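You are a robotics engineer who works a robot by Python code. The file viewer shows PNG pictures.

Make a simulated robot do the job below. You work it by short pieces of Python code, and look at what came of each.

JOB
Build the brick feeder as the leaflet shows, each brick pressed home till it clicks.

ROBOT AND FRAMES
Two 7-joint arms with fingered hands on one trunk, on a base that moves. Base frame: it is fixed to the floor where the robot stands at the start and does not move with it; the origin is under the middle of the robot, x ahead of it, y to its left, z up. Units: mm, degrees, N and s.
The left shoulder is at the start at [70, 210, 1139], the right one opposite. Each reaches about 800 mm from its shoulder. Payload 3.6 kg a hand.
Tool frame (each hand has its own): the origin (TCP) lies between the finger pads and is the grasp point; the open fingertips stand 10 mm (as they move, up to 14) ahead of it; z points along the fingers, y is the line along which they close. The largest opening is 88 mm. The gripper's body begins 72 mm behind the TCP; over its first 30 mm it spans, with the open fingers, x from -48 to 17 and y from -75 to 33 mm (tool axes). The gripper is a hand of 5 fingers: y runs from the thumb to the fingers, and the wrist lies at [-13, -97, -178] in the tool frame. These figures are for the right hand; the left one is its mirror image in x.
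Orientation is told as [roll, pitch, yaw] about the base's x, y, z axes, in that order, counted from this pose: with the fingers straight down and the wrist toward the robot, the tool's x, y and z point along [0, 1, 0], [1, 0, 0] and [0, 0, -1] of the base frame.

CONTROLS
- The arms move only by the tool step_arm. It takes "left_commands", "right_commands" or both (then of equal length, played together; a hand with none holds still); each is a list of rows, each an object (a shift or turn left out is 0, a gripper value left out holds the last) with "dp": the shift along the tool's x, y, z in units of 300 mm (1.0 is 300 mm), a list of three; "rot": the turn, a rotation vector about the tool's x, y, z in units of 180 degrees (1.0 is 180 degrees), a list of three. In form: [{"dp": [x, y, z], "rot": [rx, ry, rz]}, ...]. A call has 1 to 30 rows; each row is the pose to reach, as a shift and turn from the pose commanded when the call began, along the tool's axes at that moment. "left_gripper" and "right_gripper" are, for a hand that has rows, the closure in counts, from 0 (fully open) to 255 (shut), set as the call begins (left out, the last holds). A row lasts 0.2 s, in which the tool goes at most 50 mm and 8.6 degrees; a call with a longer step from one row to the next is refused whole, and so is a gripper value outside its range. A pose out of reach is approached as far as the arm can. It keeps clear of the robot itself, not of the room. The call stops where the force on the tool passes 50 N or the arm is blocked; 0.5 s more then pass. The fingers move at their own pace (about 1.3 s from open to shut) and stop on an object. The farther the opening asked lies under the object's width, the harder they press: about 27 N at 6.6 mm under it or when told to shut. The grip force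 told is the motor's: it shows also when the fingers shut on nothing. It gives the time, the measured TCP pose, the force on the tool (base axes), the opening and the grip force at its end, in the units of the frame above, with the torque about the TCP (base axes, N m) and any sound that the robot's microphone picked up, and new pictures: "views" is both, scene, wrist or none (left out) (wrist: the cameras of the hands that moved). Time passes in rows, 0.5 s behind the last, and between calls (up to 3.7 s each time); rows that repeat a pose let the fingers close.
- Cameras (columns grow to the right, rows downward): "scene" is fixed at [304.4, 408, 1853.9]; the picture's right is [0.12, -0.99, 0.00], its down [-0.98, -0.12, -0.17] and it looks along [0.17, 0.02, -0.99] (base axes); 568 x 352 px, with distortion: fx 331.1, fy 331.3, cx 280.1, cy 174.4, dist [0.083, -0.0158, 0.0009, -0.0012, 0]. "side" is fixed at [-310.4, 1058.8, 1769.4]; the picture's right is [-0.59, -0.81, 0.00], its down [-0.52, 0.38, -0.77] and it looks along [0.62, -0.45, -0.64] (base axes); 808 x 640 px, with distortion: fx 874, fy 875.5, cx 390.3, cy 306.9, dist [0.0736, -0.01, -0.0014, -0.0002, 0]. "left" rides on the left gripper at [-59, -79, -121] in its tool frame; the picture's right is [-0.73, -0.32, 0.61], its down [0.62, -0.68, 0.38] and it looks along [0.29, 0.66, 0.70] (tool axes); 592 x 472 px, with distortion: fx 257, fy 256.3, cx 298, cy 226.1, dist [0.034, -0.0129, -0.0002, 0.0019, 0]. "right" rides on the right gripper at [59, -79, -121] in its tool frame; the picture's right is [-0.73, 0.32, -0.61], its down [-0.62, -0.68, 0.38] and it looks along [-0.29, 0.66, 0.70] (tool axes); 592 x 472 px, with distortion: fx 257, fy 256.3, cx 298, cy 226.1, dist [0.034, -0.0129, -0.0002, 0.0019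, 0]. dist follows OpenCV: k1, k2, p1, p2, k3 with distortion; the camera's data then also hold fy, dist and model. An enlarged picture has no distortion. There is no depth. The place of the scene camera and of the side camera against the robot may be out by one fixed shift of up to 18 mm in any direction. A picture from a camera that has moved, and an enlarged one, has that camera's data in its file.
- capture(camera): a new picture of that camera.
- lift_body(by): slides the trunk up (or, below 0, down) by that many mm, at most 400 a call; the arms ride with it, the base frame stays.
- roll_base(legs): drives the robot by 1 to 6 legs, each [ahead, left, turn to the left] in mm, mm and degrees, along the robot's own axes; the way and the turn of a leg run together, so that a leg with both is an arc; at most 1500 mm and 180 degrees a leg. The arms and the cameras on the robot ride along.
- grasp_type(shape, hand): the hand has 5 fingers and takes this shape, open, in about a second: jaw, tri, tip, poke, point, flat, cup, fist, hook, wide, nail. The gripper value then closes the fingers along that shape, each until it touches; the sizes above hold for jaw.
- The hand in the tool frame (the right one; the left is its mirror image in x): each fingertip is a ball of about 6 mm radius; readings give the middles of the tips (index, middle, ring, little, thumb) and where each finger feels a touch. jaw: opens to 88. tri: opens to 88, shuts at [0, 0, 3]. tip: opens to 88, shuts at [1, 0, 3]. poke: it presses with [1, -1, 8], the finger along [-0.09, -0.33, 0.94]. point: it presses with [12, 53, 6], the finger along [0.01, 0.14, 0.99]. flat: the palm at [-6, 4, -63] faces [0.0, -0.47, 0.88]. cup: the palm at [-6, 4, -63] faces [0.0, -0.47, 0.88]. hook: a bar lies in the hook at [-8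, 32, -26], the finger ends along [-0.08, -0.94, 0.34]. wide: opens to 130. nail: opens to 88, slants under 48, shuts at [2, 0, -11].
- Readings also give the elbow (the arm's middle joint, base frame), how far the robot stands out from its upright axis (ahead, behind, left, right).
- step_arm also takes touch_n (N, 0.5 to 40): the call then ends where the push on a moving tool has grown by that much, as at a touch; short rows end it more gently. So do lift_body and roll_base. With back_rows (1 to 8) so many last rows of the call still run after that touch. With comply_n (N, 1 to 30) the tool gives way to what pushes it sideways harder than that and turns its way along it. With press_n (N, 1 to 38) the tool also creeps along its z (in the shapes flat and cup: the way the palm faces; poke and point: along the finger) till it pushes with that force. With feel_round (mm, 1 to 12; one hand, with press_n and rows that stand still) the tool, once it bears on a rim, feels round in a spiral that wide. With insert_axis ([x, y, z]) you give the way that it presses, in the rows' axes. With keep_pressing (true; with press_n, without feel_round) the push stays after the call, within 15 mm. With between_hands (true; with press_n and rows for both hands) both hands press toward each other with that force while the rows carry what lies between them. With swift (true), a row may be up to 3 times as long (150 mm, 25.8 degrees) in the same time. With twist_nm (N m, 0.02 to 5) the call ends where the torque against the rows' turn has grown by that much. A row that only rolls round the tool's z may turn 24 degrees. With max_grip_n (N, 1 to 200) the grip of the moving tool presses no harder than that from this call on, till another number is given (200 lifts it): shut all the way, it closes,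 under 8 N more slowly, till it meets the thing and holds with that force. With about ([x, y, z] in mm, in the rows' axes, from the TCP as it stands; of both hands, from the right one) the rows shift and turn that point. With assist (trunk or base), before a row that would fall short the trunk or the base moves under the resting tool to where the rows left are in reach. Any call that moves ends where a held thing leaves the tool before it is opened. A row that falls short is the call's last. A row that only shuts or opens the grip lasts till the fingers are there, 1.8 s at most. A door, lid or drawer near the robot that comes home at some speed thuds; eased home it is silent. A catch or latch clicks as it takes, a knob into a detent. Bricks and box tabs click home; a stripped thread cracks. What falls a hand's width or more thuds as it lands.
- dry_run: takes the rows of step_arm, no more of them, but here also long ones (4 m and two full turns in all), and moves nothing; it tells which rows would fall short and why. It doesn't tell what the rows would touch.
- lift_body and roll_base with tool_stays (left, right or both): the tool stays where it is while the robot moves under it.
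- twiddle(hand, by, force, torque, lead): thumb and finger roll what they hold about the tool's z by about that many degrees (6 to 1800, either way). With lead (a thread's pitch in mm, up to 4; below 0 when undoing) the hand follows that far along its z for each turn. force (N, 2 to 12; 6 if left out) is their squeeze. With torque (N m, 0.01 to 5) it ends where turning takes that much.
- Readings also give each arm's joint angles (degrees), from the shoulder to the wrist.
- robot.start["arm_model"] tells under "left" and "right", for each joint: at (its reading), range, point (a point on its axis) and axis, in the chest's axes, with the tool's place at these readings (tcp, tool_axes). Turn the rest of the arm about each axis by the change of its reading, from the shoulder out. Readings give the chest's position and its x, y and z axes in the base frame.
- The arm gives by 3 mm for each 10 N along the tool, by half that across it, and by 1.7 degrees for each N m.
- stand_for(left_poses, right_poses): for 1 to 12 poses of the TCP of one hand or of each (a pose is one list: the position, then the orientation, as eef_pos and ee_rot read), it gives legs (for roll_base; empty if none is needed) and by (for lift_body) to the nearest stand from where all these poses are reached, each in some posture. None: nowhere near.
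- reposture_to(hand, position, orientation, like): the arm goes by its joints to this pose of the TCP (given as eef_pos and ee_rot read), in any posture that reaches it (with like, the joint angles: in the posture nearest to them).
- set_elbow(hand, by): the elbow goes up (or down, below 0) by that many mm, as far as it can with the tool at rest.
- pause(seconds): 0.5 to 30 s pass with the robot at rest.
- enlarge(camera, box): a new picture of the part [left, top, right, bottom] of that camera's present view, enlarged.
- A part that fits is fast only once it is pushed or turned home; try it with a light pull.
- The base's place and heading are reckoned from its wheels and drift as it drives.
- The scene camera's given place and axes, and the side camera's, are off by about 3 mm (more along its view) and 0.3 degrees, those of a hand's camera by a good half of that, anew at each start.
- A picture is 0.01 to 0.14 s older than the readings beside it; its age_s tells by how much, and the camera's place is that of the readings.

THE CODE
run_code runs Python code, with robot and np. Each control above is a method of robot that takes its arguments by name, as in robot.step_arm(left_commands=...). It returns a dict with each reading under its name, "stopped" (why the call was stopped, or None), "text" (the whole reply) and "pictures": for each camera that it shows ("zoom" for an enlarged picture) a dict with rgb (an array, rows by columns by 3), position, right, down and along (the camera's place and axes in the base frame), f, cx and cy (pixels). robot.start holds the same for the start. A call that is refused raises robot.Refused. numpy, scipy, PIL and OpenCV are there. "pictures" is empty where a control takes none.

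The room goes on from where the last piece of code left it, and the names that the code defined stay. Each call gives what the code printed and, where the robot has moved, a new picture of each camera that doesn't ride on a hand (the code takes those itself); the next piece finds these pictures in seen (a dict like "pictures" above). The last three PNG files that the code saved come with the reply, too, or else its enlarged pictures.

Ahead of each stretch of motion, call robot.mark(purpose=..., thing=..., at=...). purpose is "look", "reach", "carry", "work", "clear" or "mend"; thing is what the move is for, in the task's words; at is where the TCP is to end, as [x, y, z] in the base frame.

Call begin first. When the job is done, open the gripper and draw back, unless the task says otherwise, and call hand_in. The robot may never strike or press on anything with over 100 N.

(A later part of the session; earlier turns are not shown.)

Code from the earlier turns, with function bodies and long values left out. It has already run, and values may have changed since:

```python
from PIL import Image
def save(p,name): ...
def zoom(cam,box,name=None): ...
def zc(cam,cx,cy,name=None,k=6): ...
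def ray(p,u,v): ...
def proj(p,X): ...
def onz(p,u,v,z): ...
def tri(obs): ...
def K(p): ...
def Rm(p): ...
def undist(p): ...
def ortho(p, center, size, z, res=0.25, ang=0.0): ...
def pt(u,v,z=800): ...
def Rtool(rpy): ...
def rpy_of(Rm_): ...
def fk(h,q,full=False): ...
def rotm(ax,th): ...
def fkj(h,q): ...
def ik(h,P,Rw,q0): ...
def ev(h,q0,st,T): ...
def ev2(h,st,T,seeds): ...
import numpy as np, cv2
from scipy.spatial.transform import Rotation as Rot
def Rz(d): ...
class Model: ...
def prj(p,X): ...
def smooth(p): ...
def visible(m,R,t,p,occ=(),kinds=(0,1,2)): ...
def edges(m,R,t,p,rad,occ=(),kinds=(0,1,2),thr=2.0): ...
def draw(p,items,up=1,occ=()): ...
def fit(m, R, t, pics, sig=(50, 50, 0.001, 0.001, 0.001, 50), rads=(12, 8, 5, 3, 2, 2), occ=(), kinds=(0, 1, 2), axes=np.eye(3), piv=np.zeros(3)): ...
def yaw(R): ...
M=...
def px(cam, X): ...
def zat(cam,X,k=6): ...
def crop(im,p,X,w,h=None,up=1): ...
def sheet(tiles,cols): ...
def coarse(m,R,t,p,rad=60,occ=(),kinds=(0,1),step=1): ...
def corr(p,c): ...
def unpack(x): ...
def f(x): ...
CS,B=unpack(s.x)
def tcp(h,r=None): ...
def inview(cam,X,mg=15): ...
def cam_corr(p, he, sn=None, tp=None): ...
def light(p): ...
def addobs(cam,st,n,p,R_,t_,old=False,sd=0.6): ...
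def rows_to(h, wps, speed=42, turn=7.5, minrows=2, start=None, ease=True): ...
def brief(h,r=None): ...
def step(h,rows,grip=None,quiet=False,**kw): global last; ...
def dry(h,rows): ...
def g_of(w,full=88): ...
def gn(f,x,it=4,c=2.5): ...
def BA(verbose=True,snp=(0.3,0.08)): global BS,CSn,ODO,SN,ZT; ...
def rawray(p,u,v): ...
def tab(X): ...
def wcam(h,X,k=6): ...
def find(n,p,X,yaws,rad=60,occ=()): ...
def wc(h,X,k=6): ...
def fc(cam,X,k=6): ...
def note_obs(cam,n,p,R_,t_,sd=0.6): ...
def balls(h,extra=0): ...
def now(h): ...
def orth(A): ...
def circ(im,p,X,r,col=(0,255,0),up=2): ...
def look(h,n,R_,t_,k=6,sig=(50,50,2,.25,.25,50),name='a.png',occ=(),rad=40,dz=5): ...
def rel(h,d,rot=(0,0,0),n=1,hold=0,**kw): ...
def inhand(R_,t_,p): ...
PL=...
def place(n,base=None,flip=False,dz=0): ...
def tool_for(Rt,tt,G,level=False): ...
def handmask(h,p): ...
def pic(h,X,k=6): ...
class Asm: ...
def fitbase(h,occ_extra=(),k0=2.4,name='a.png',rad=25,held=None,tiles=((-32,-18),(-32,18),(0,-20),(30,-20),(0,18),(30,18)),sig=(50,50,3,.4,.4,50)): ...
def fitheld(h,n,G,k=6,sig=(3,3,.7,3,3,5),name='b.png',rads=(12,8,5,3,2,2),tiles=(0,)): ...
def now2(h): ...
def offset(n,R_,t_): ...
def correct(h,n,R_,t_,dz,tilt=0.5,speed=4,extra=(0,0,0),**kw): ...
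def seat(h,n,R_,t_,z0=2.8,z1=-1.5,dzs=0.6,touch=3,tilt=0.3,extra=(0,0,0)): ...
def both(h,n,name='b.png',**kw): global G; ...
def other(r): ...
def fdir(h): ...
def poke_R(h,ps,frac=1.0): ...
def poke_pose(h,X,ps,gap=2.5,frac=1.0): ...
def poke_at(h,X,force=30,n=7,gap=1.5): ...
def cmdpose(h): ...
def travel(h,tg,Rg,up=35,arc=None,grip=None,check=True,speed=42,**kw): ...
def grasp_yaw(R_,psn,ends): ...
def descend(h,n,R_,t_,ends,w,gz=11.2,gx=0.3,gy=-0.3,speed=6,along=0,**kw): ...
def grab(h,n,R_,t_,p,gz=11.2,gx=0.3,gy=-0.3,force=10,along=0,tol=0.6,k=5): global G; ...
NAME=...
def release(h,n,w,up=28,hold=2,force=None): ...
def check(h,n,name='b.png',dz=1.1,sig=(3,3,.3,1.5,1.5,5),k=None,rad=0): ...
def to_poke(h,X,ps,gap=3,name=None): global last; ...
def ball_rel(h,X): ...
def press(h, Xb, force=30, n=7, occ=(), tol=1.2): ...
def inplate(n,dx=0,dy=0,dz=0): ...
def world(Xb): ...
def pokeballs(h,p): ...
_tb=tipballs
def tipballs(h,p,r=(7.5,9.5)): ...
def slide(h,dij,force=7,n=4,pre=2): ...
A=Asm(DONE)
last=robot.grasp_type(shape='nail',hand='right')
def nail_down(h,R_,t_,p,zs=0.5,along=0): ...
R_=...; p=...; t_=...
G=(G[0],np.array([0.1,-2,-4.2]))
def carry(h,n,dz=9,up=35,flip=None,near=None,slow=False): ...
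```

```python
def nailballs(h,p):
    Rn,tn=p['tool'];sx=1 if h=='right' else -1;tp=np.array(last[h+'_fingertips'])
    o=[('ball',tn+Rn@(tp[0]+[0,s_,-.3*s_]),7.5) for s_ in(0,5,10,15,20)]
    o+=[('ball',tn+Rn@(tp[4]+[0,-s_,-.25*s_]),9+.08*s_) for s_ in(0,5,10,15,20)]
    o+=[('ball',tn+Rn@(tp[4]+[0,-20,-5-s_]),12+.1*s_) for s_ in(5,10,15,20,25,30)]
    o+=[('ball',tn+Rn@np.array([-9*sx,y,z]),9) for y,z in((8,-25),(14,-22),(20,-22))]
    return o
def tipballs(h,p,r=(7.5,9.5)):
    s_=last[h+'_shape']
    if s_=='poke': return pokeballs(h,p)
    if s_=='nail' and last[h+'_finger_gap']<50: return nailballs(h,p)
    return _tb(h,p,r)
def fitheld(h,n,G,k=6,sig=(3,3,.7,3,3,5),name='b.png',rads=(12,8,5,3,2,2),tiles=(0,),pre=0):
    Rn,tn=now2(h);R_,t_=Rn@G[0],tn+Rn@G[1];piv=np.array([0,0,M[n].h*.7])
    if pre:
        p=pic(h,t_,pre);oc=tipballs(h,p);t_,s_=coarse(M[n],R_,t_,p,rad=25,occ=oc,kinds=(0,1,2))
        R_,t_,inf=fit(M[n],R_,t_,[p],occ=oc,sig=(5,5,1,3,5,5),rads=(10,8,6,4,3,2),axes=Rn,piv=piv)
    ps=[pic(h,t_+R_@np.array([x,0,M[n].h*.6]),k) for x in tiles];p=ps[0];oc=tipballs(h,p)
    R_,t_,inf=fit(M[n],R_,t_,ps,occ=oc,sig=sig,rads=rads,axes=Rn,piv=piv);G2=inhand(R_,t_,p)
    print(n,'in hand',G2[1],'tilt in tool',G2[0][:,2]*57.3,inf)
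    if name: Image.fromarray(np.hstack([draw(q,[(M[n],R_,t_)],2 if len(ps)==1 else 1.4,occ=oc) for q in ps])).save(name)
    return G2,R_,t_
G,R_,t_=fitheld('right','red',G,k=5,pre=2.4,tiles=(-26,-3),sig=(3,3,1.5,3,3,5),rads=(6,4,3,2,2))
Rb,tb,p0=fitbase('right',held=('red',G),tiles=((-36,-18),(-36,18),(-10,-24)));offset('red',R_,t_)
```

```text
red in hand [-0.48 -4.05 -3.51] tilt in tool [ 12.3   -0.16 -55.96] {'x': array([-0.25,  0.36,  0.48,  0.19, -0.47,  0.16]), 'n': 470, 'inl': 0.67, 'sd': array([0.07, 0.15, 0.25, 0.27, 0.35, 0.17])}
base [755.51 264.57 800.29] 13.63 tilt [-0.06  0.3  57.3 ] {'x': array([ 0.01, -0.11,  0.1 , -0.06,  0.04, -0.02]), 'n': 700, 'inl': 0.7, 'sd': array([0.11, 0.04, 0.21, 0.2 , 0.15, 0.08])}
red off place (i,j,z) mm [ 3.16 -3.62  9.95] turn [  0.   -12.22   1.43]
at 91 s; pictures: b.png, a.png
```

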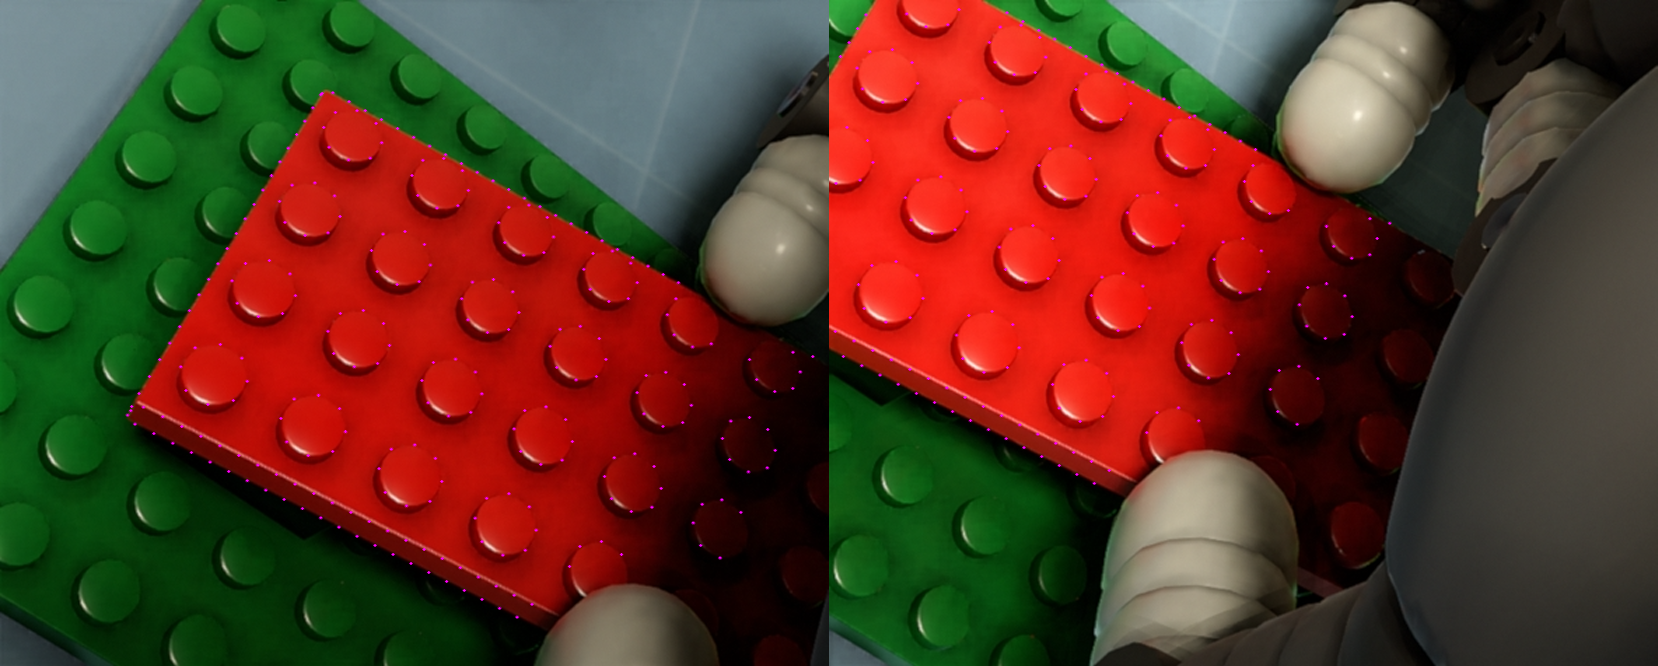

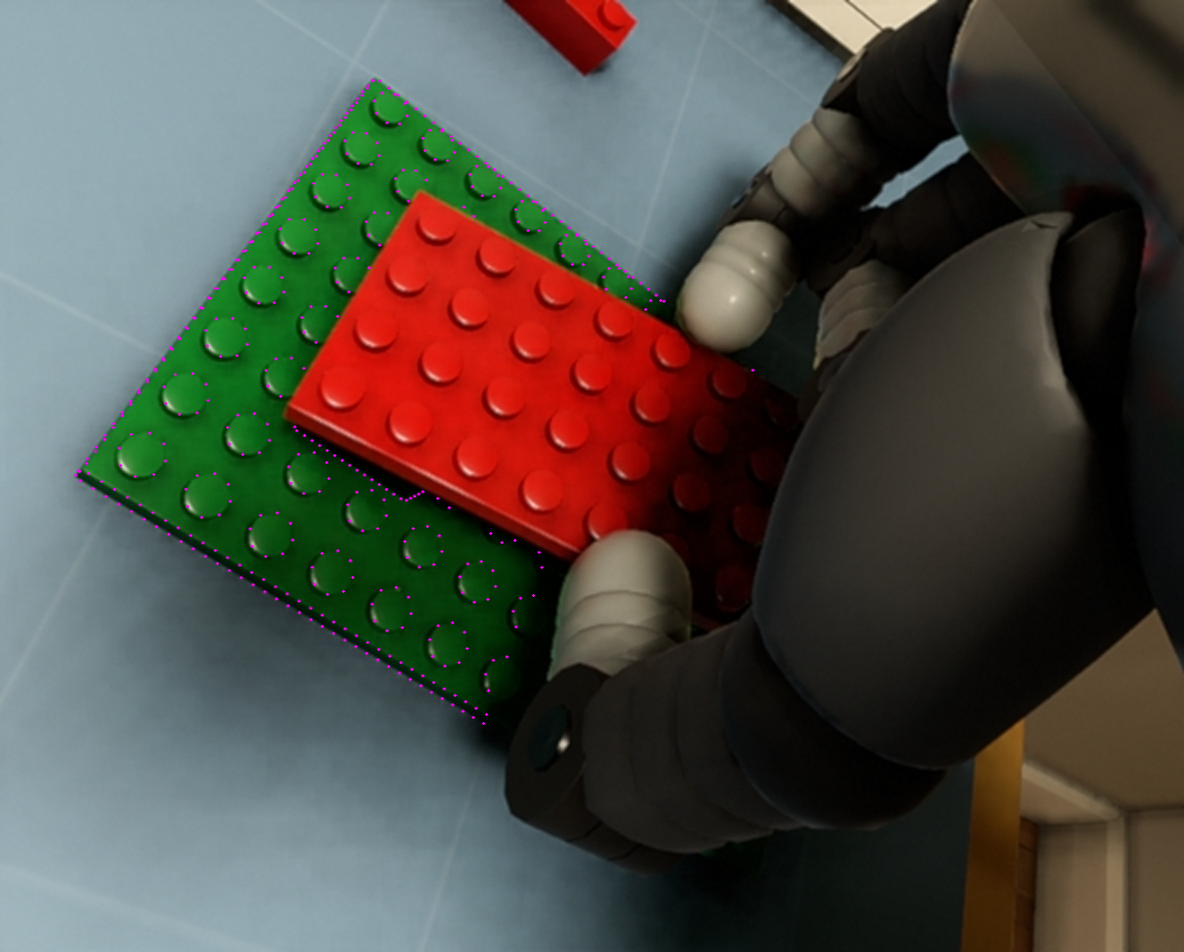

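```python
def levelled(h,R_,t_,pivot_tool):
    # the pose the brick will have once it has turned level about the pinch line
    Rn,tn=now2(h);Rb=B['base'][0];a=R_[:,2];b=Rb[:,2];ax=np.cross(a,b);an=np.arcsin(np.linalg.norm(ax))
    dR=Rot.from_rotvec(ax/max(np.linalg.norm(ax),1e-9)*an).as_matrix();c=tn+Rn@np.array(pivot_tool)
    return dR@R_,c+dR@(t_-c)
def goto_place(h,n,R_,t_,zs,tilt=0.0,extra=(0,0,0),**kw):
    o=offset(n,R_,t_);Rb=B['base'][0];Rn,tn=now2(h)
    dR=Rot.from_rotvec(-Rb@np.radians(o[0]*[tilt,tilt,1])).as_matrix();rows=[]
    for z in zs:
        tg=place(n,dz=z)[1]+Rb@np.array(extra,float)-dR@(t_-tn)
        rows.append(dict(dp=(Rn.T@(tg-tn)/300).tolist(),rot=(Rn.T@Rot.from_matrix(dR).as_rotvec()/np.pi).tolist()))
    return step(h,rows,**kw)
Rl,tl=levelled('right',R_,t_,[-3,-4,-5.1])
goto_place('right','red',Rl,tl,[10.5,9,7,5,3.6])
Rn,tn=now2('right');Gl=(Rn.T@Rot.from_rotvec(B['base'][0]@[0,np.radians(-3.5),0]).as_matrix()@place('red')[0],np.array([-0.25,-4.05,-3.95]))
G,R_,t_=fitheld('right','red',Gl,k=5,pre=2.4,tiles=(-26,-3),sig=(3,3,1.5,3,3,5),rads=(6,4,3,2,2))
Rb,tb,p0=fitbase('right',held=('red',G),tiles=((-36,-18),(-36,18),(-10,-24)));offset('red',R_,t_)
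```

```text
red off place (i,j,z) mm [ 2.88 -3.63 10.52] turn [-0.    0.    1.43]
t 92.9 stop None pos [758.3, 266.6, 812.9] rot [-0.2, -0.3, 10.6] F [-1.0, -0.4, 0.1] M [-0.01, 0.01, -0.02] gap 25.4 grip 5.0
  tips [[1.9, 15.3, -10.8], [-7.8, -1.6, -48.5], [-20.9, -4.7, -54.6], [-29.7, -6.7, -59.3], [-0.7, -23.8, -11.3]] q [77.5, 28.0, -108.7, 87.0, 37.3, -60.7, 93.1]
   right_touch [[-0.9, 12.7, -4.8], None, None, None, [-2.3, -20.0, -5.2]]
   right joints allow a turn about the tool's z of [80.0, -50.0]
red in hand [ 0.14 -4.07 -3.36] tilt in tool [  3.14  -0.29 -57.21] {'x': array([-0.31,  0.34,  0.57,  0.19,  0.47, -0.26]), 'n': 497, 'inl': 0.74, 'sd': array([0.06, 0.13, 0.2 , 0.23, 0.27, 0.14])}
base [753.97 266.57 799.93] 12.81 tilt [-0.02  0.24 57.3 ] {'x': array([ 0.19, -0.19, -0.25,  0.13, -0.04,  0.03]), 'n': 647, 'inl': 0.79, 'sd': array([0.09, 0.03, 0.16, 0.18, 0.12, 0.07])}
red off place (i,j,z) mm [-0.03 -0.18  3.19] turn [ 0.5  -3.18 -0.2 ]
at 93 s; pictures: scene, side, b.png, a.png
```

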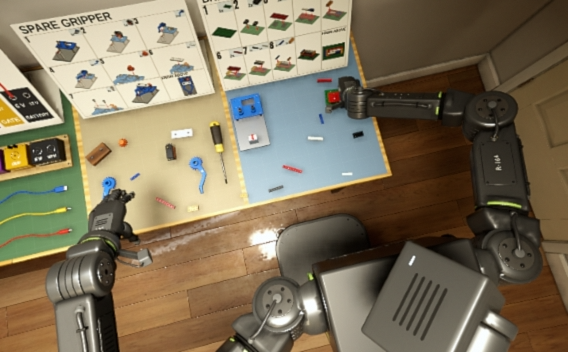

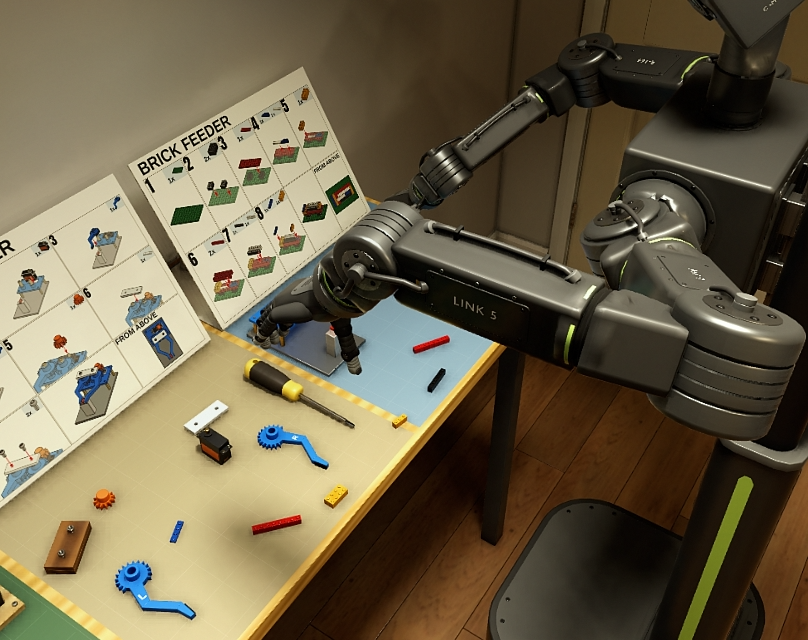

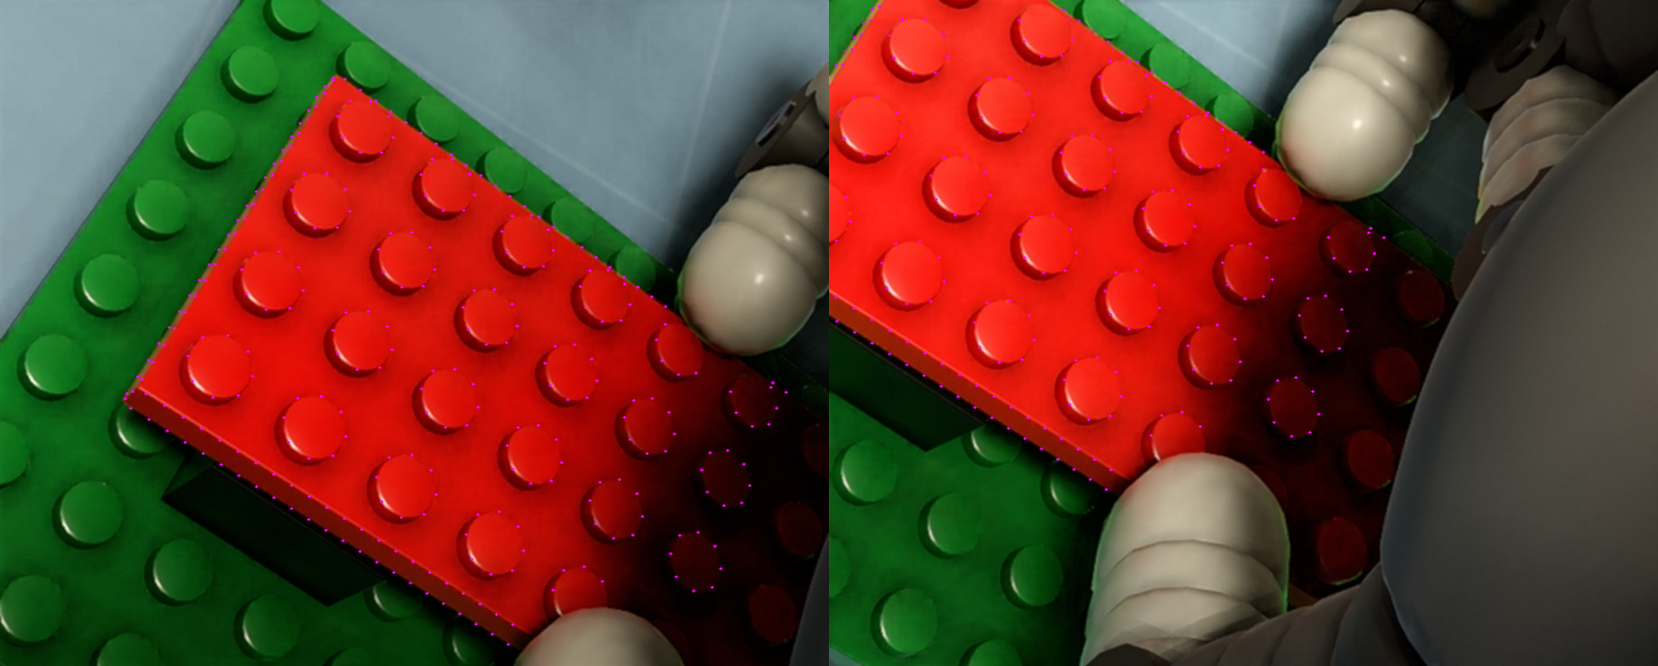

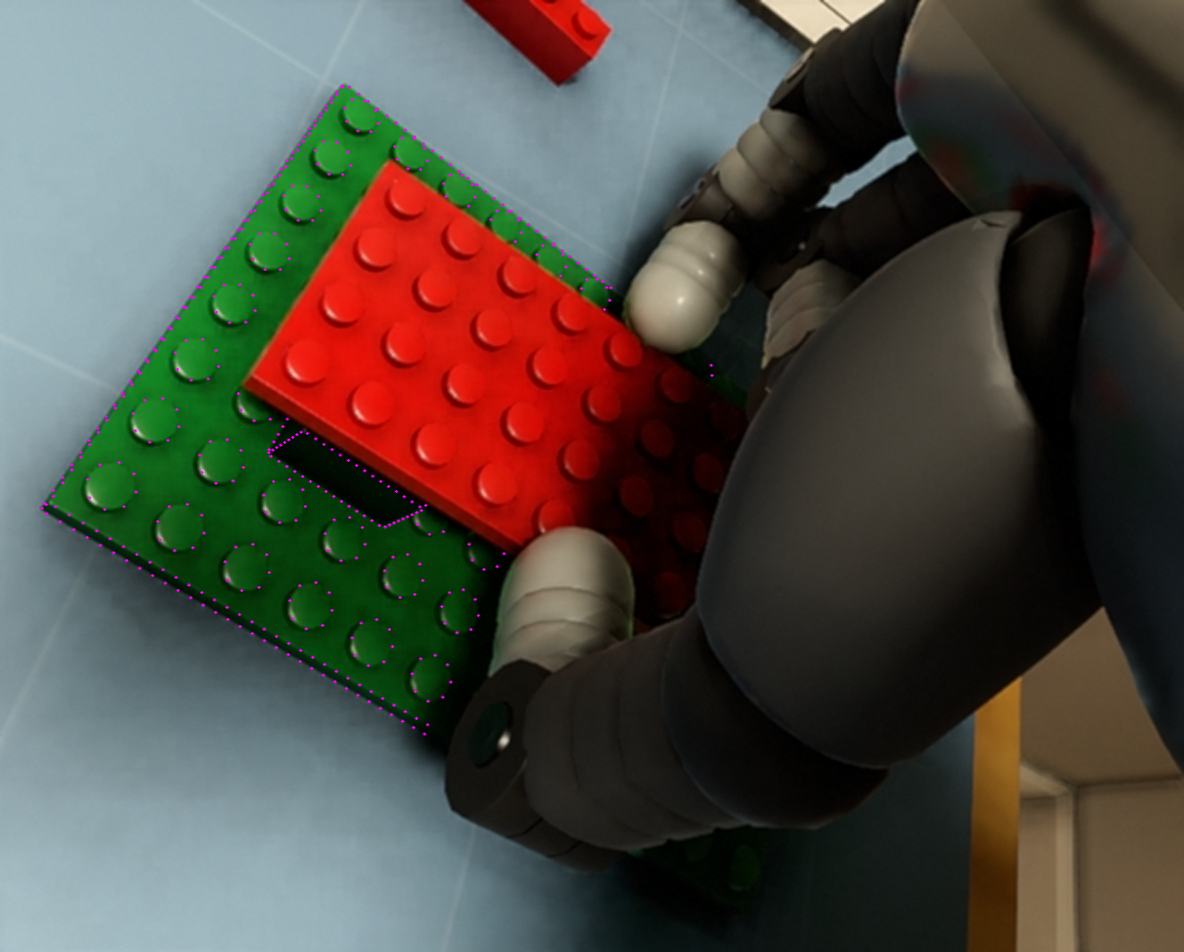

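```python
Rl,tl=levelled('right',R_,t_,[-2,-4,-5.1])
goto_place('right','red',Rl,tl,[2.6,2.0,1.5,1.1,0.8],touch_n=2)
Rn,tn=now2('right');Gl=(Rn.T@place('red')[0],np.array([0.2,-4.05,-3.6]))
G,R_,t_=fitheld('right','red',Gl,k=5,pre=2.4,tiles=(-26,-3),sig=(3,3,1.5,3,3,5),rads=(6,4,3,2,2))
Rb,tb,p0=fitbase('right',held=('red',G),tiles=((-36,-18),(-36,18),(-10,-24)),name=None);offset('red',R_,t_)
```

```text
red off place (i,j,z) mm [-0.13 -0.19  3.31] turn [-0.   0.  -0.2]
t 94.2 stop None pos [759.5, 267.8, 811.2] rot [-0.2, -0.3, 10.6] F [-0.4, -0.7, 0.8] M [0.0, 0.06, 0.01] gap 25.3 grip 4.8
  tips [[1.9, 15.3, -10.8], [-7.8, -1.6, -48.5], [-20.9, -4.7, -54.6], [-29.7, -6.7, -59.3], [0.4, -23.4, -11.4]] q [77.2, 27.8, -108.6, 86.7, 37.1, -60.5, 93.1]
   right_touch [[-1.4, 12.1, -5.2], None, None, None, [-1.8, -19.9, -5.3]]
   right joints allow a turn about the tool's z of [80.0, -50.0]
red in hand [ 0.47 -4.1  -3.32] tilt in tool [  0.01  -0.17 -57.3 ] {'x': array([-0.23,  0.2 ,  0.33,  0.29,  0.2 , -0.13]), 'n': 483, 'inl': 0.75, 'sd': array([0.06, 0.13, 0.2 , 0.23, 0.26, 0.14])}
base [754.95 266.88 801.75] 11.84 tilt [-0.09  0.22 57.3 ] {'x': array([ 0.15, -0.15, -0.16,  0.07, -0.05,  0.02]), 'n': 626, 'inl': 0.79, 'sd': array([0.09, 0.03, 0.18, 0.19, 0.12, 0.07])}
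red off place (i,j,z) mm [-0.03 -0.02  1.64] turn [ 0.49 -0.05  0.06]
at 94 s; pictures: scene, side, b.png
```

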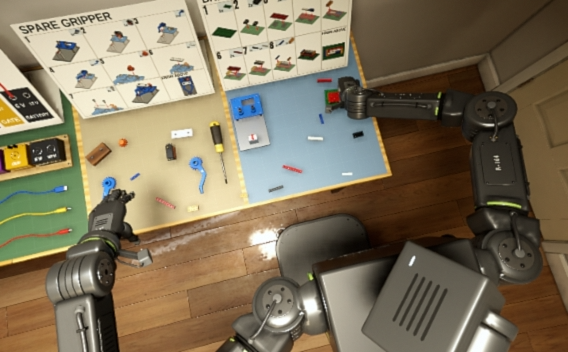

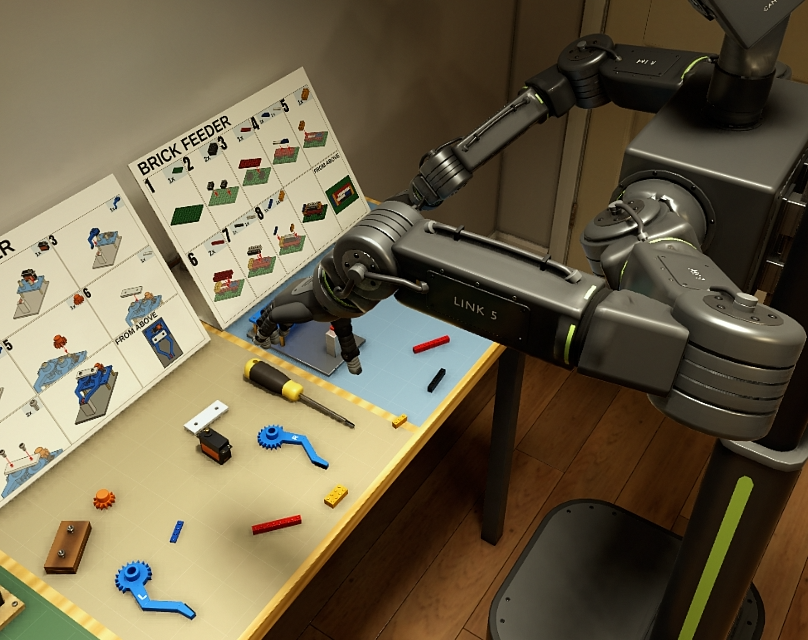

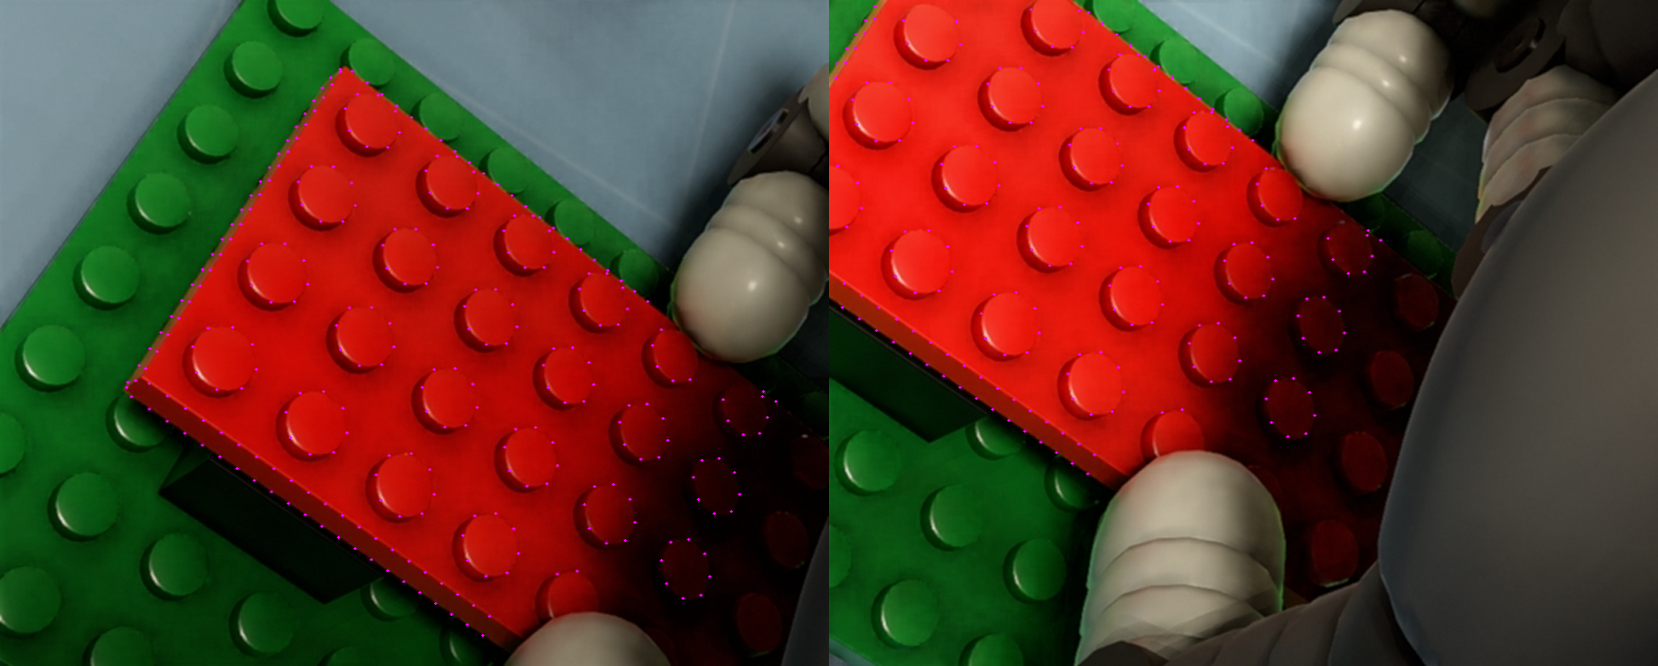

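```python
release('right','red',44,up=42)
def check2(h,n,dz=1.2,tiles=(0,),k=5,btiles=((-36,-18),(-36,18),(-10,-24),(30,-22)),sig=(3,3,1,1.5,1.5,5),name='b.png'):
    Rb,tb,p0=fitbase(h,occ_extra=[(M[n],)+place(n,dz=dz)],name='a.png',tiles=btiles)
    R_,t_=place(n,dz=dz);ps=[pic(h,t_+R_@np.array([x,0,M[n].h*.6]),k) for x in tiles];oc=tipballs(h,ps[0])+[(m,Rb@R,tb+Rb@t) for m,R,t in A.parts[1:] if t[2]+m.h>PL[n][2]+1]
    R_,t_,inf=fit(M[n],R_,t_,ps,occ=oc,sig=sig,rads=(10,8,5,3,2,2),axes=Rb);print(inf)
    if name: Image.fromarray(np.hstack([draw(q,[(M[n],R_,t_)],2 if len(ps)==1 else 1.4,occ=oc) for q in ps])).save(name)
    offset(n,R_,t_);return R_,t_
R_,t_=check2('right','red',tiles=(-24,6))
```

```text
t 97.0 stop None pos [757.6, 267.0, 850.4] rot [-0.2, -0.4, 10.6] F [-0.7, -0.1, 0.1] M [0.0, 0.01, -0.02] gap 43.8 grip 0.2
  tips [[-0.2, 28.2, -9.8], [-8.0, -4.1, -40.8], [-21.1, -5.9, -47.3], [-30.6, -6.5, -52.5], [-0.4, -29.1, -11.9]] q [82.1, 30.1, -107.9, 91.9, 41.1, -63.9, 91.5]
   right joints allow a turn about the tool's z of [80.0, -50.0]
base [753.53 267.15 800.27] 11.81 tilt [ 0.17  0.35 57.3 ] {'x': array([-0.07, -0.09,  0.18, -0.04,  0.08, -0.01]), 'n': 1009, 'inl': 0.79, 'sd': array([0.07, 0.04, 0.16, 0.18, 0.14, 0.06])}
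{'x': array([0.04, 0.04, 0.25, 0.66, 0.03, 0.13]), 'n': 663, 'inl': 0.72, 'sd': array([0.07, 0.12, 0.23, 0.25, 0.28, 0.13])}
red off place (i,j,z) mm [0.04 0.04 1.45] turn [0.66 0.03 0.13]
at 97 s; pictures: scene, side, a.png, b.png
```

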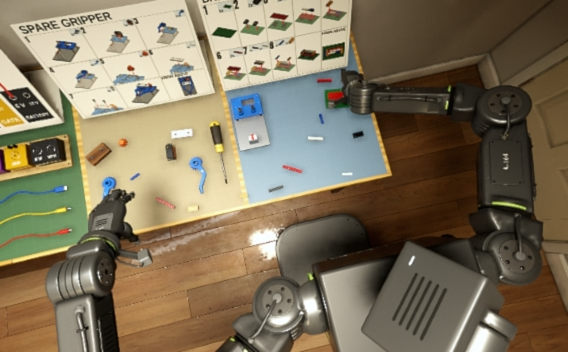

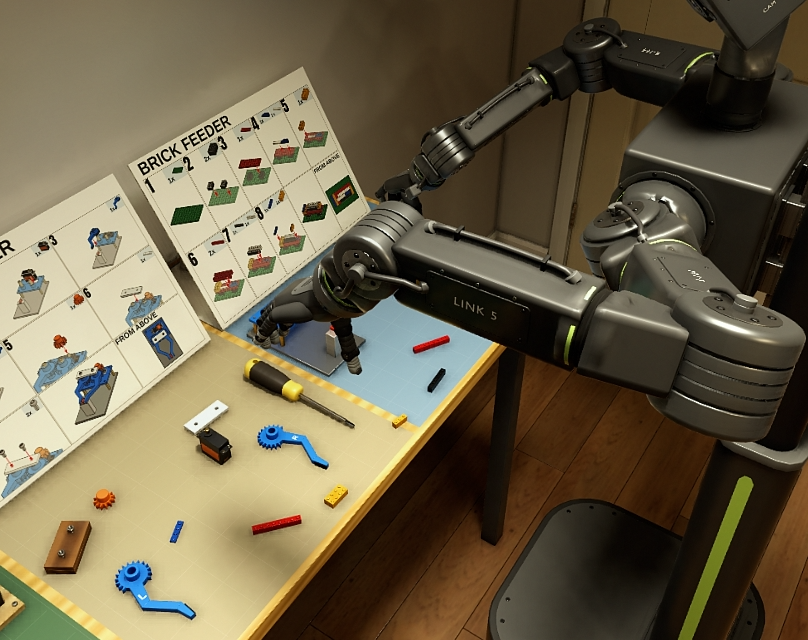

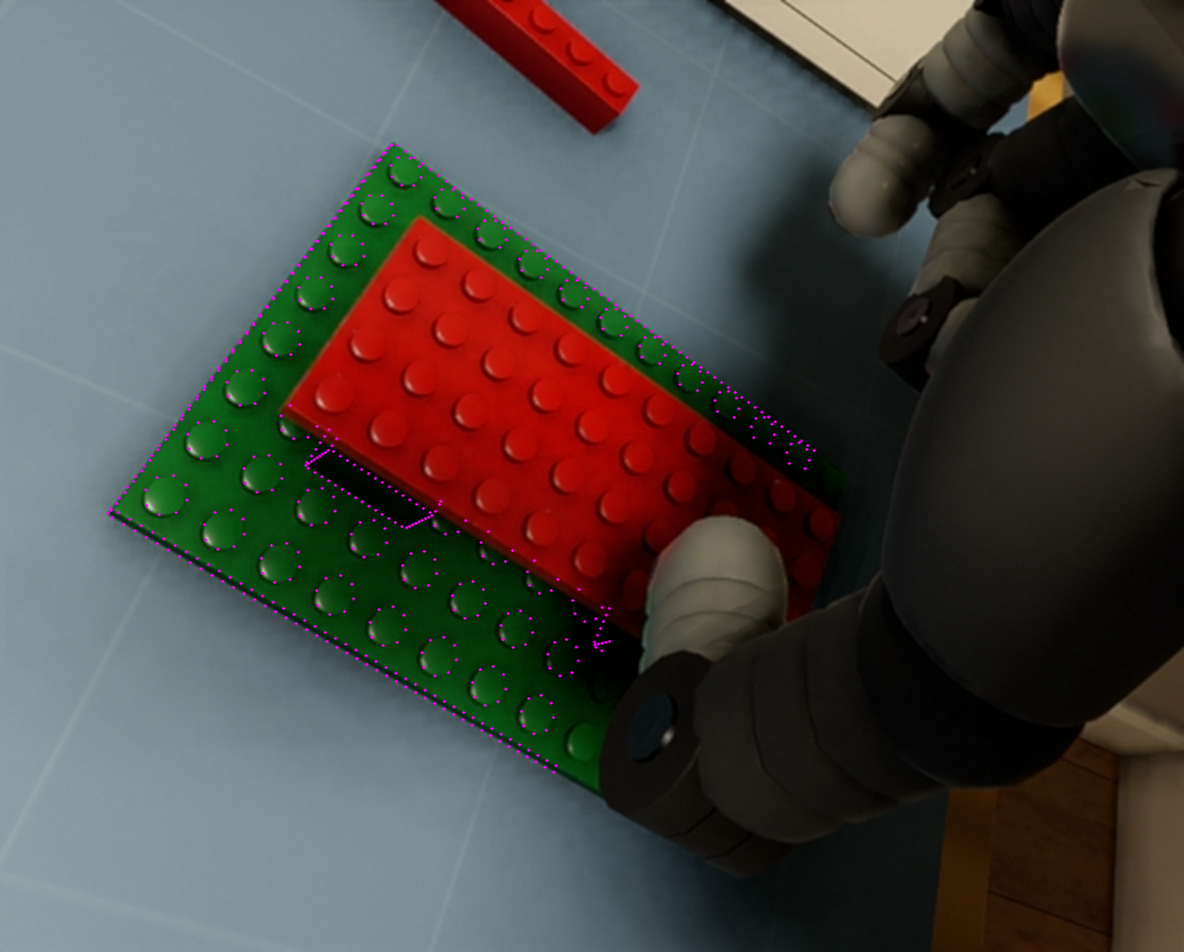

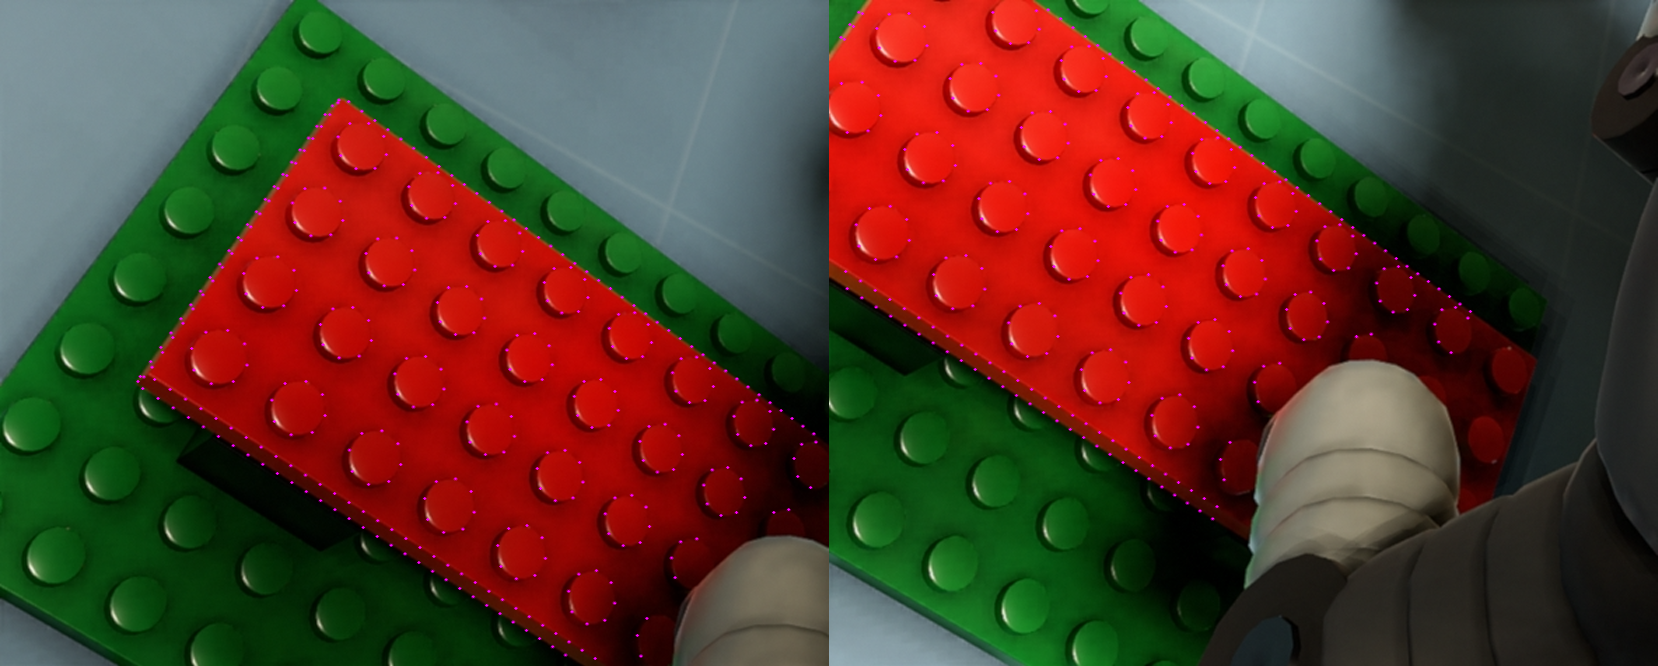

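```python
def press(h,Xb,force=30,n=7,occ=(),tol=1.2,fit_=True,**kw):
    if fit_: fitbase(h,occ_extra=occ,name=None)
    X=world(Xb);e=ball_rel(h,X)
    if np.hypot(*e[:2])>tol or e[2]>11:
        Rn,tn=now2(h);d=-B['base'][0]@(e-[0,0,min(e[2],7.5)]);step(h,rows_to(h,[(tn+d,Rn)],start=(Rn,tn),speed=6),quiet=True)
    r=rel(h,[0,0,0],n=n,press_n=force,**kw);other(r);return r
Xb=inplate('red',-24,-4)
to_poke('right',world(Xb),12,name=NAME['red'])
press('right',Xb,force=36,n=8,occ=[(M['red'],)+place('red',dz=1.3)],tol=2)
R_,t_=check2('right','red',dz=.7,tiles=(-24,6))
```

```text
base [754.38 267.62 799.96] 11.8 tilt [-0.14  0.23 57.3 ] {'x': array([ 0.42, -0.33, -0.28, -0.03, -0.23, -0.09]), 'n': 1204, 'inl': 0.76, 'sd': array([0.08, 0.03, 0.07, 0.06, 0.1 , 0.05])}
ball over point [-1.   -0.36  7.59] [2.1, 0.3, 3.5]
t 102.3 stop None pos [742.9, 287.4, 823.2] rot [6.0, -20.5, 11.2] F [-2.2, -4.3, 36.1] M [0.05, -0.18, 0.03] gap 0.0 grip 0.1
  tips [[1.6, 2.5, 2.7], [-7.6, -3.0, -38.8], [-20.8, -6.2, -46.7], [-31.1, -7.5, -51.0], [6.0, -2.6, -33.4]] q [70.8, 29.0, -109.6, 95.2, 4.8, -66.8, 113.8]
   left_mean force [-0.08, -0.12, -0.13]
   right_mean force [-1.27, -1.62, 24.72]
   right_touch [[-1.5, 3.1, 7.1], None, None, None, None]
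   right joints allow a turn about the tool's z of [80.0, -360.0]
[]
base [754.14 267.15 800.2 ] 11.85 tilt [-0.08  0.27 57.3 ] {'x': array([ 0.09, -0.18, -0.05, -0.03,  0.02, -0.08]), 'n': 826, 'inl': 0.76, 'sd': array([0.1 , 0.03, 0.09, 0.07, 0.12, 0.06])}
{'x': array([ 0.  ,  0.1 , -0.04, -0.33, -1.48,  0.11]), 'n': 159, 'inl': 0.89, 'sd': array([0.11, 0.28, 0.21, 0.27, 0.22, 0.23])}
red off place (i,j,z) mm [0.   0.1  0.66] turn [-0.33 -1.48  0.11]
at 102 s; pictures: scene, side, a.png, b.png
```

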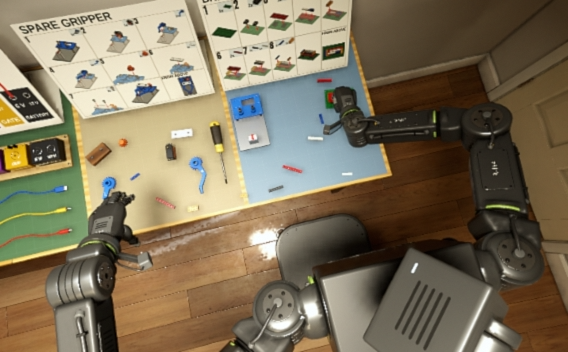

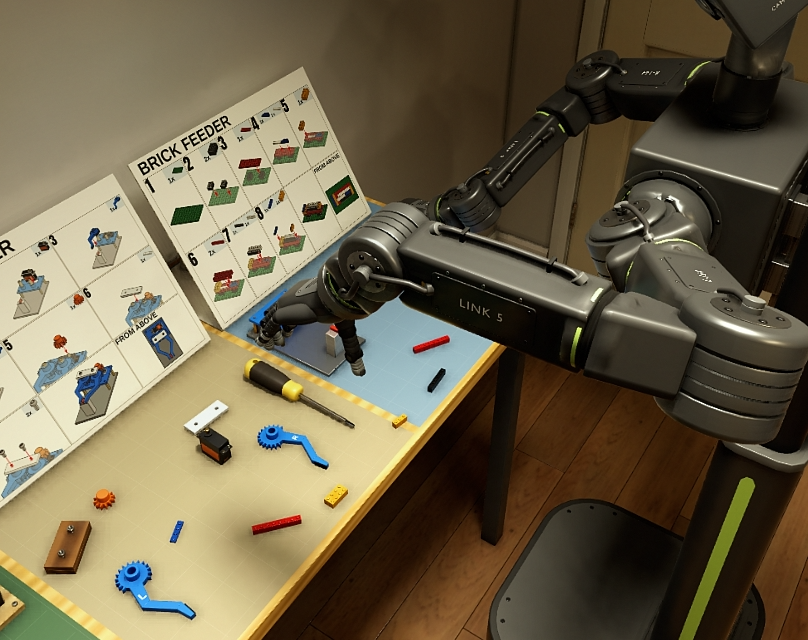

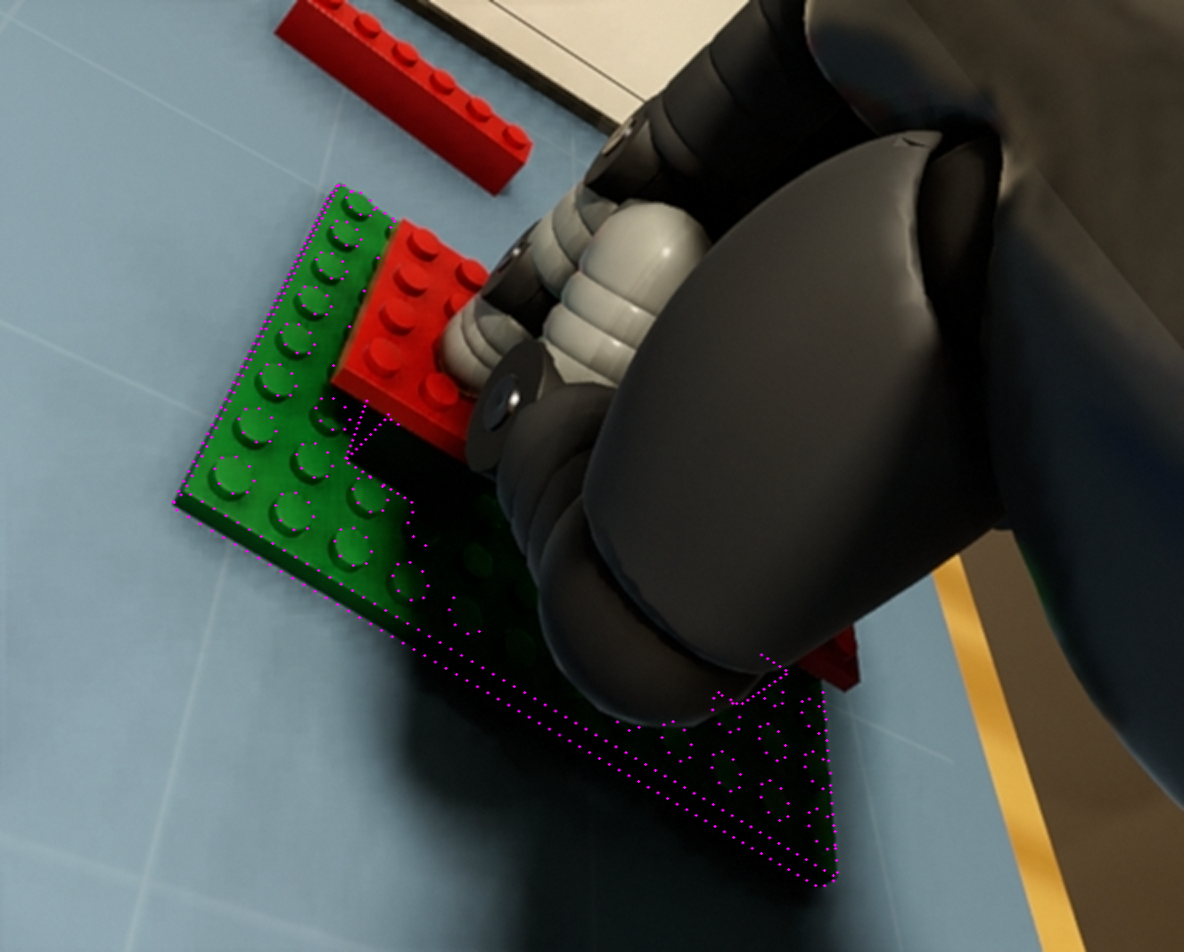

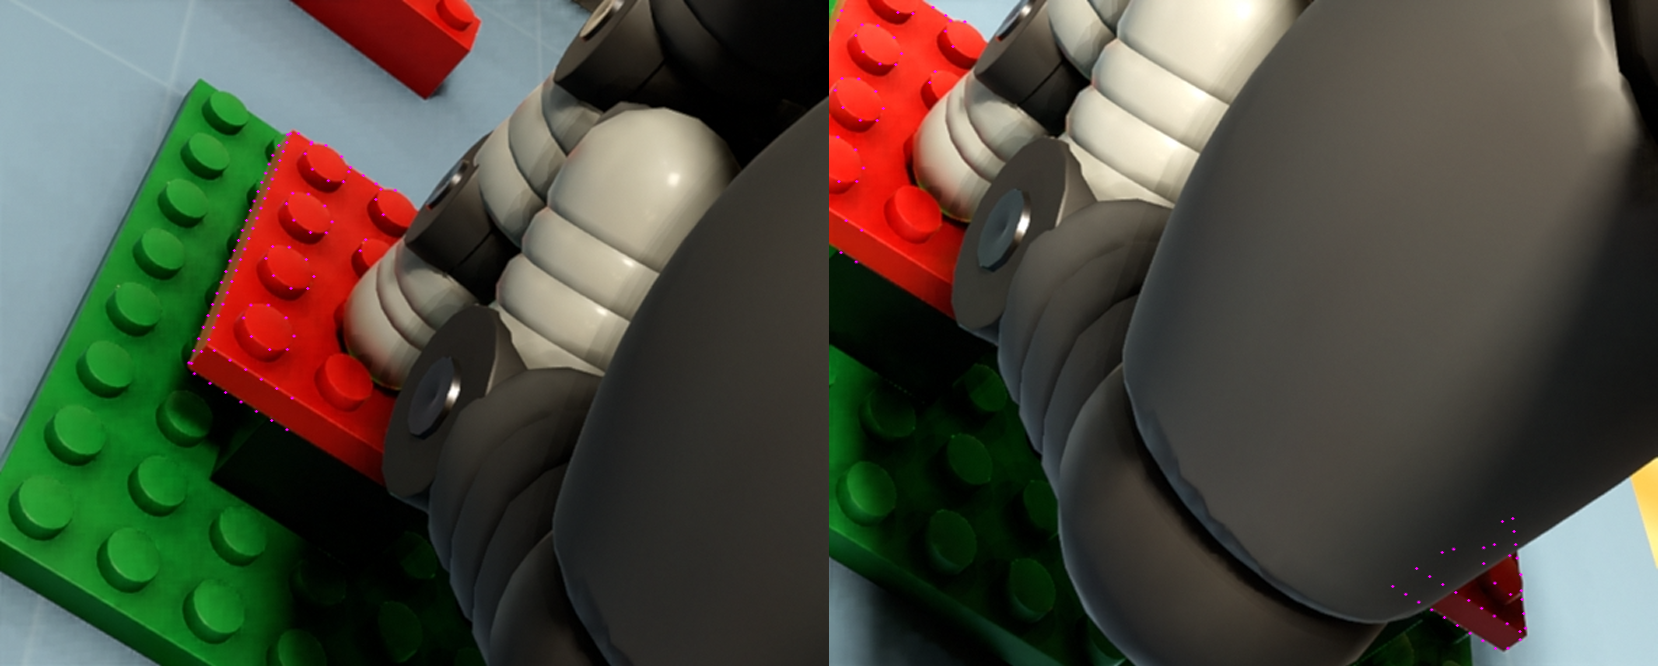

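```python
def hop(h,Xb,name,up=7,gap=2.0):
    Rc,tc=cmdpose(h);Rn,tn=now2(h);tip=np.array(last[h+'_fingertips'][0]);tg=world(Xb)+[0,0,6+gap]-Rn@tip
    robot.mark(purpose='work',thing=name,at=(tg-[0,0,gap]).tolist())
    z=max(tg[2],tn[2])+up-2
    rows=rows_to(h,[(np.r_[tc[:2],z],Rn),(np.r_[tg[:2],z],Rn),(tg,Rn)],start=(Rn,tc),speed=14)
    return step(h,rows,quiet=True)
Xb=inplate('red',24,-4)
hop('right',Xb,NAME['red'])
press('right',Xb,force=36,n=8,occ=[(M['red'],)+place('red',dz=.7)],tol=2)
R_,t_=check2('right','red',dz=.3,tiles=(-24,6))
```

```text
base [755.46 260.99 800.21] 11.73 tilt [-0.36  0.12 57.3 ] {'x': array([ 0.05, -0.03,  0.04,  0.15, -0.07,  0.09]), 'n': 1000, 'inl': 0.67, 'sd': array([0.08, 0.04, 0.1 , 0.14, 0.2 , 0.12])}
ball over point [-7.31  1.55  4.07] [2.2, 0.3, 2.1]
t 107.6 stop None pos [754.1, 232.9, 822.5] rot [5.9, -20.0, 11.2] F [5.5, -2.3, 35.5] M [0.07, -0.03, 0.03] gap 0.0 grip 0.1
  tips [[3.6, -3.9, -0.2], [-7.6, -3.0, -38.8], [-20.8, -6.2, -46.7], [-31.1, -7.5, -51.0], [6.0, -2.6, -33.4]] q [71.2, 38.7, -110.1, 100.8, 2.3, -63.3, 113.2]
   left_mean force [0.13, -0.13, -0.15]
   right_mean force [2.91, -2.28, 27.21]
   right_touch [[1.0, -3.0, 7.4], None, None, None, None]
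   right joints allow a turn about the tool's z of [80.0, -350.0]
   heard click
['heard: click']
base [747.29 255.77 801.73] 11.0 tilt [-0.56  0.08 57.3 ] {'x': array([-0.23, -0.05,  0.34,  0.06, -0.17, -0.  ]), 'n': 417, 'inl': 0.59, 'sd': array([0.17, 0.08, 0.18, 0.27, 0.26, 0.21])}
{'x': array([ 0.64, -0.48,  0.05,  2.88,  0.06, -0.16]), 'n': 303, 'inl': 0.55, 'sd': array([0.06, 0.37, 0.32, 0.26, 0.36, 0.34])}
red off place (i,j,z) mm [ 0.64 -0.48  0.35] turn [ 2.88  0.06 -0.16]
at 108 s; pictures: scene, side, a.png, b.png
```

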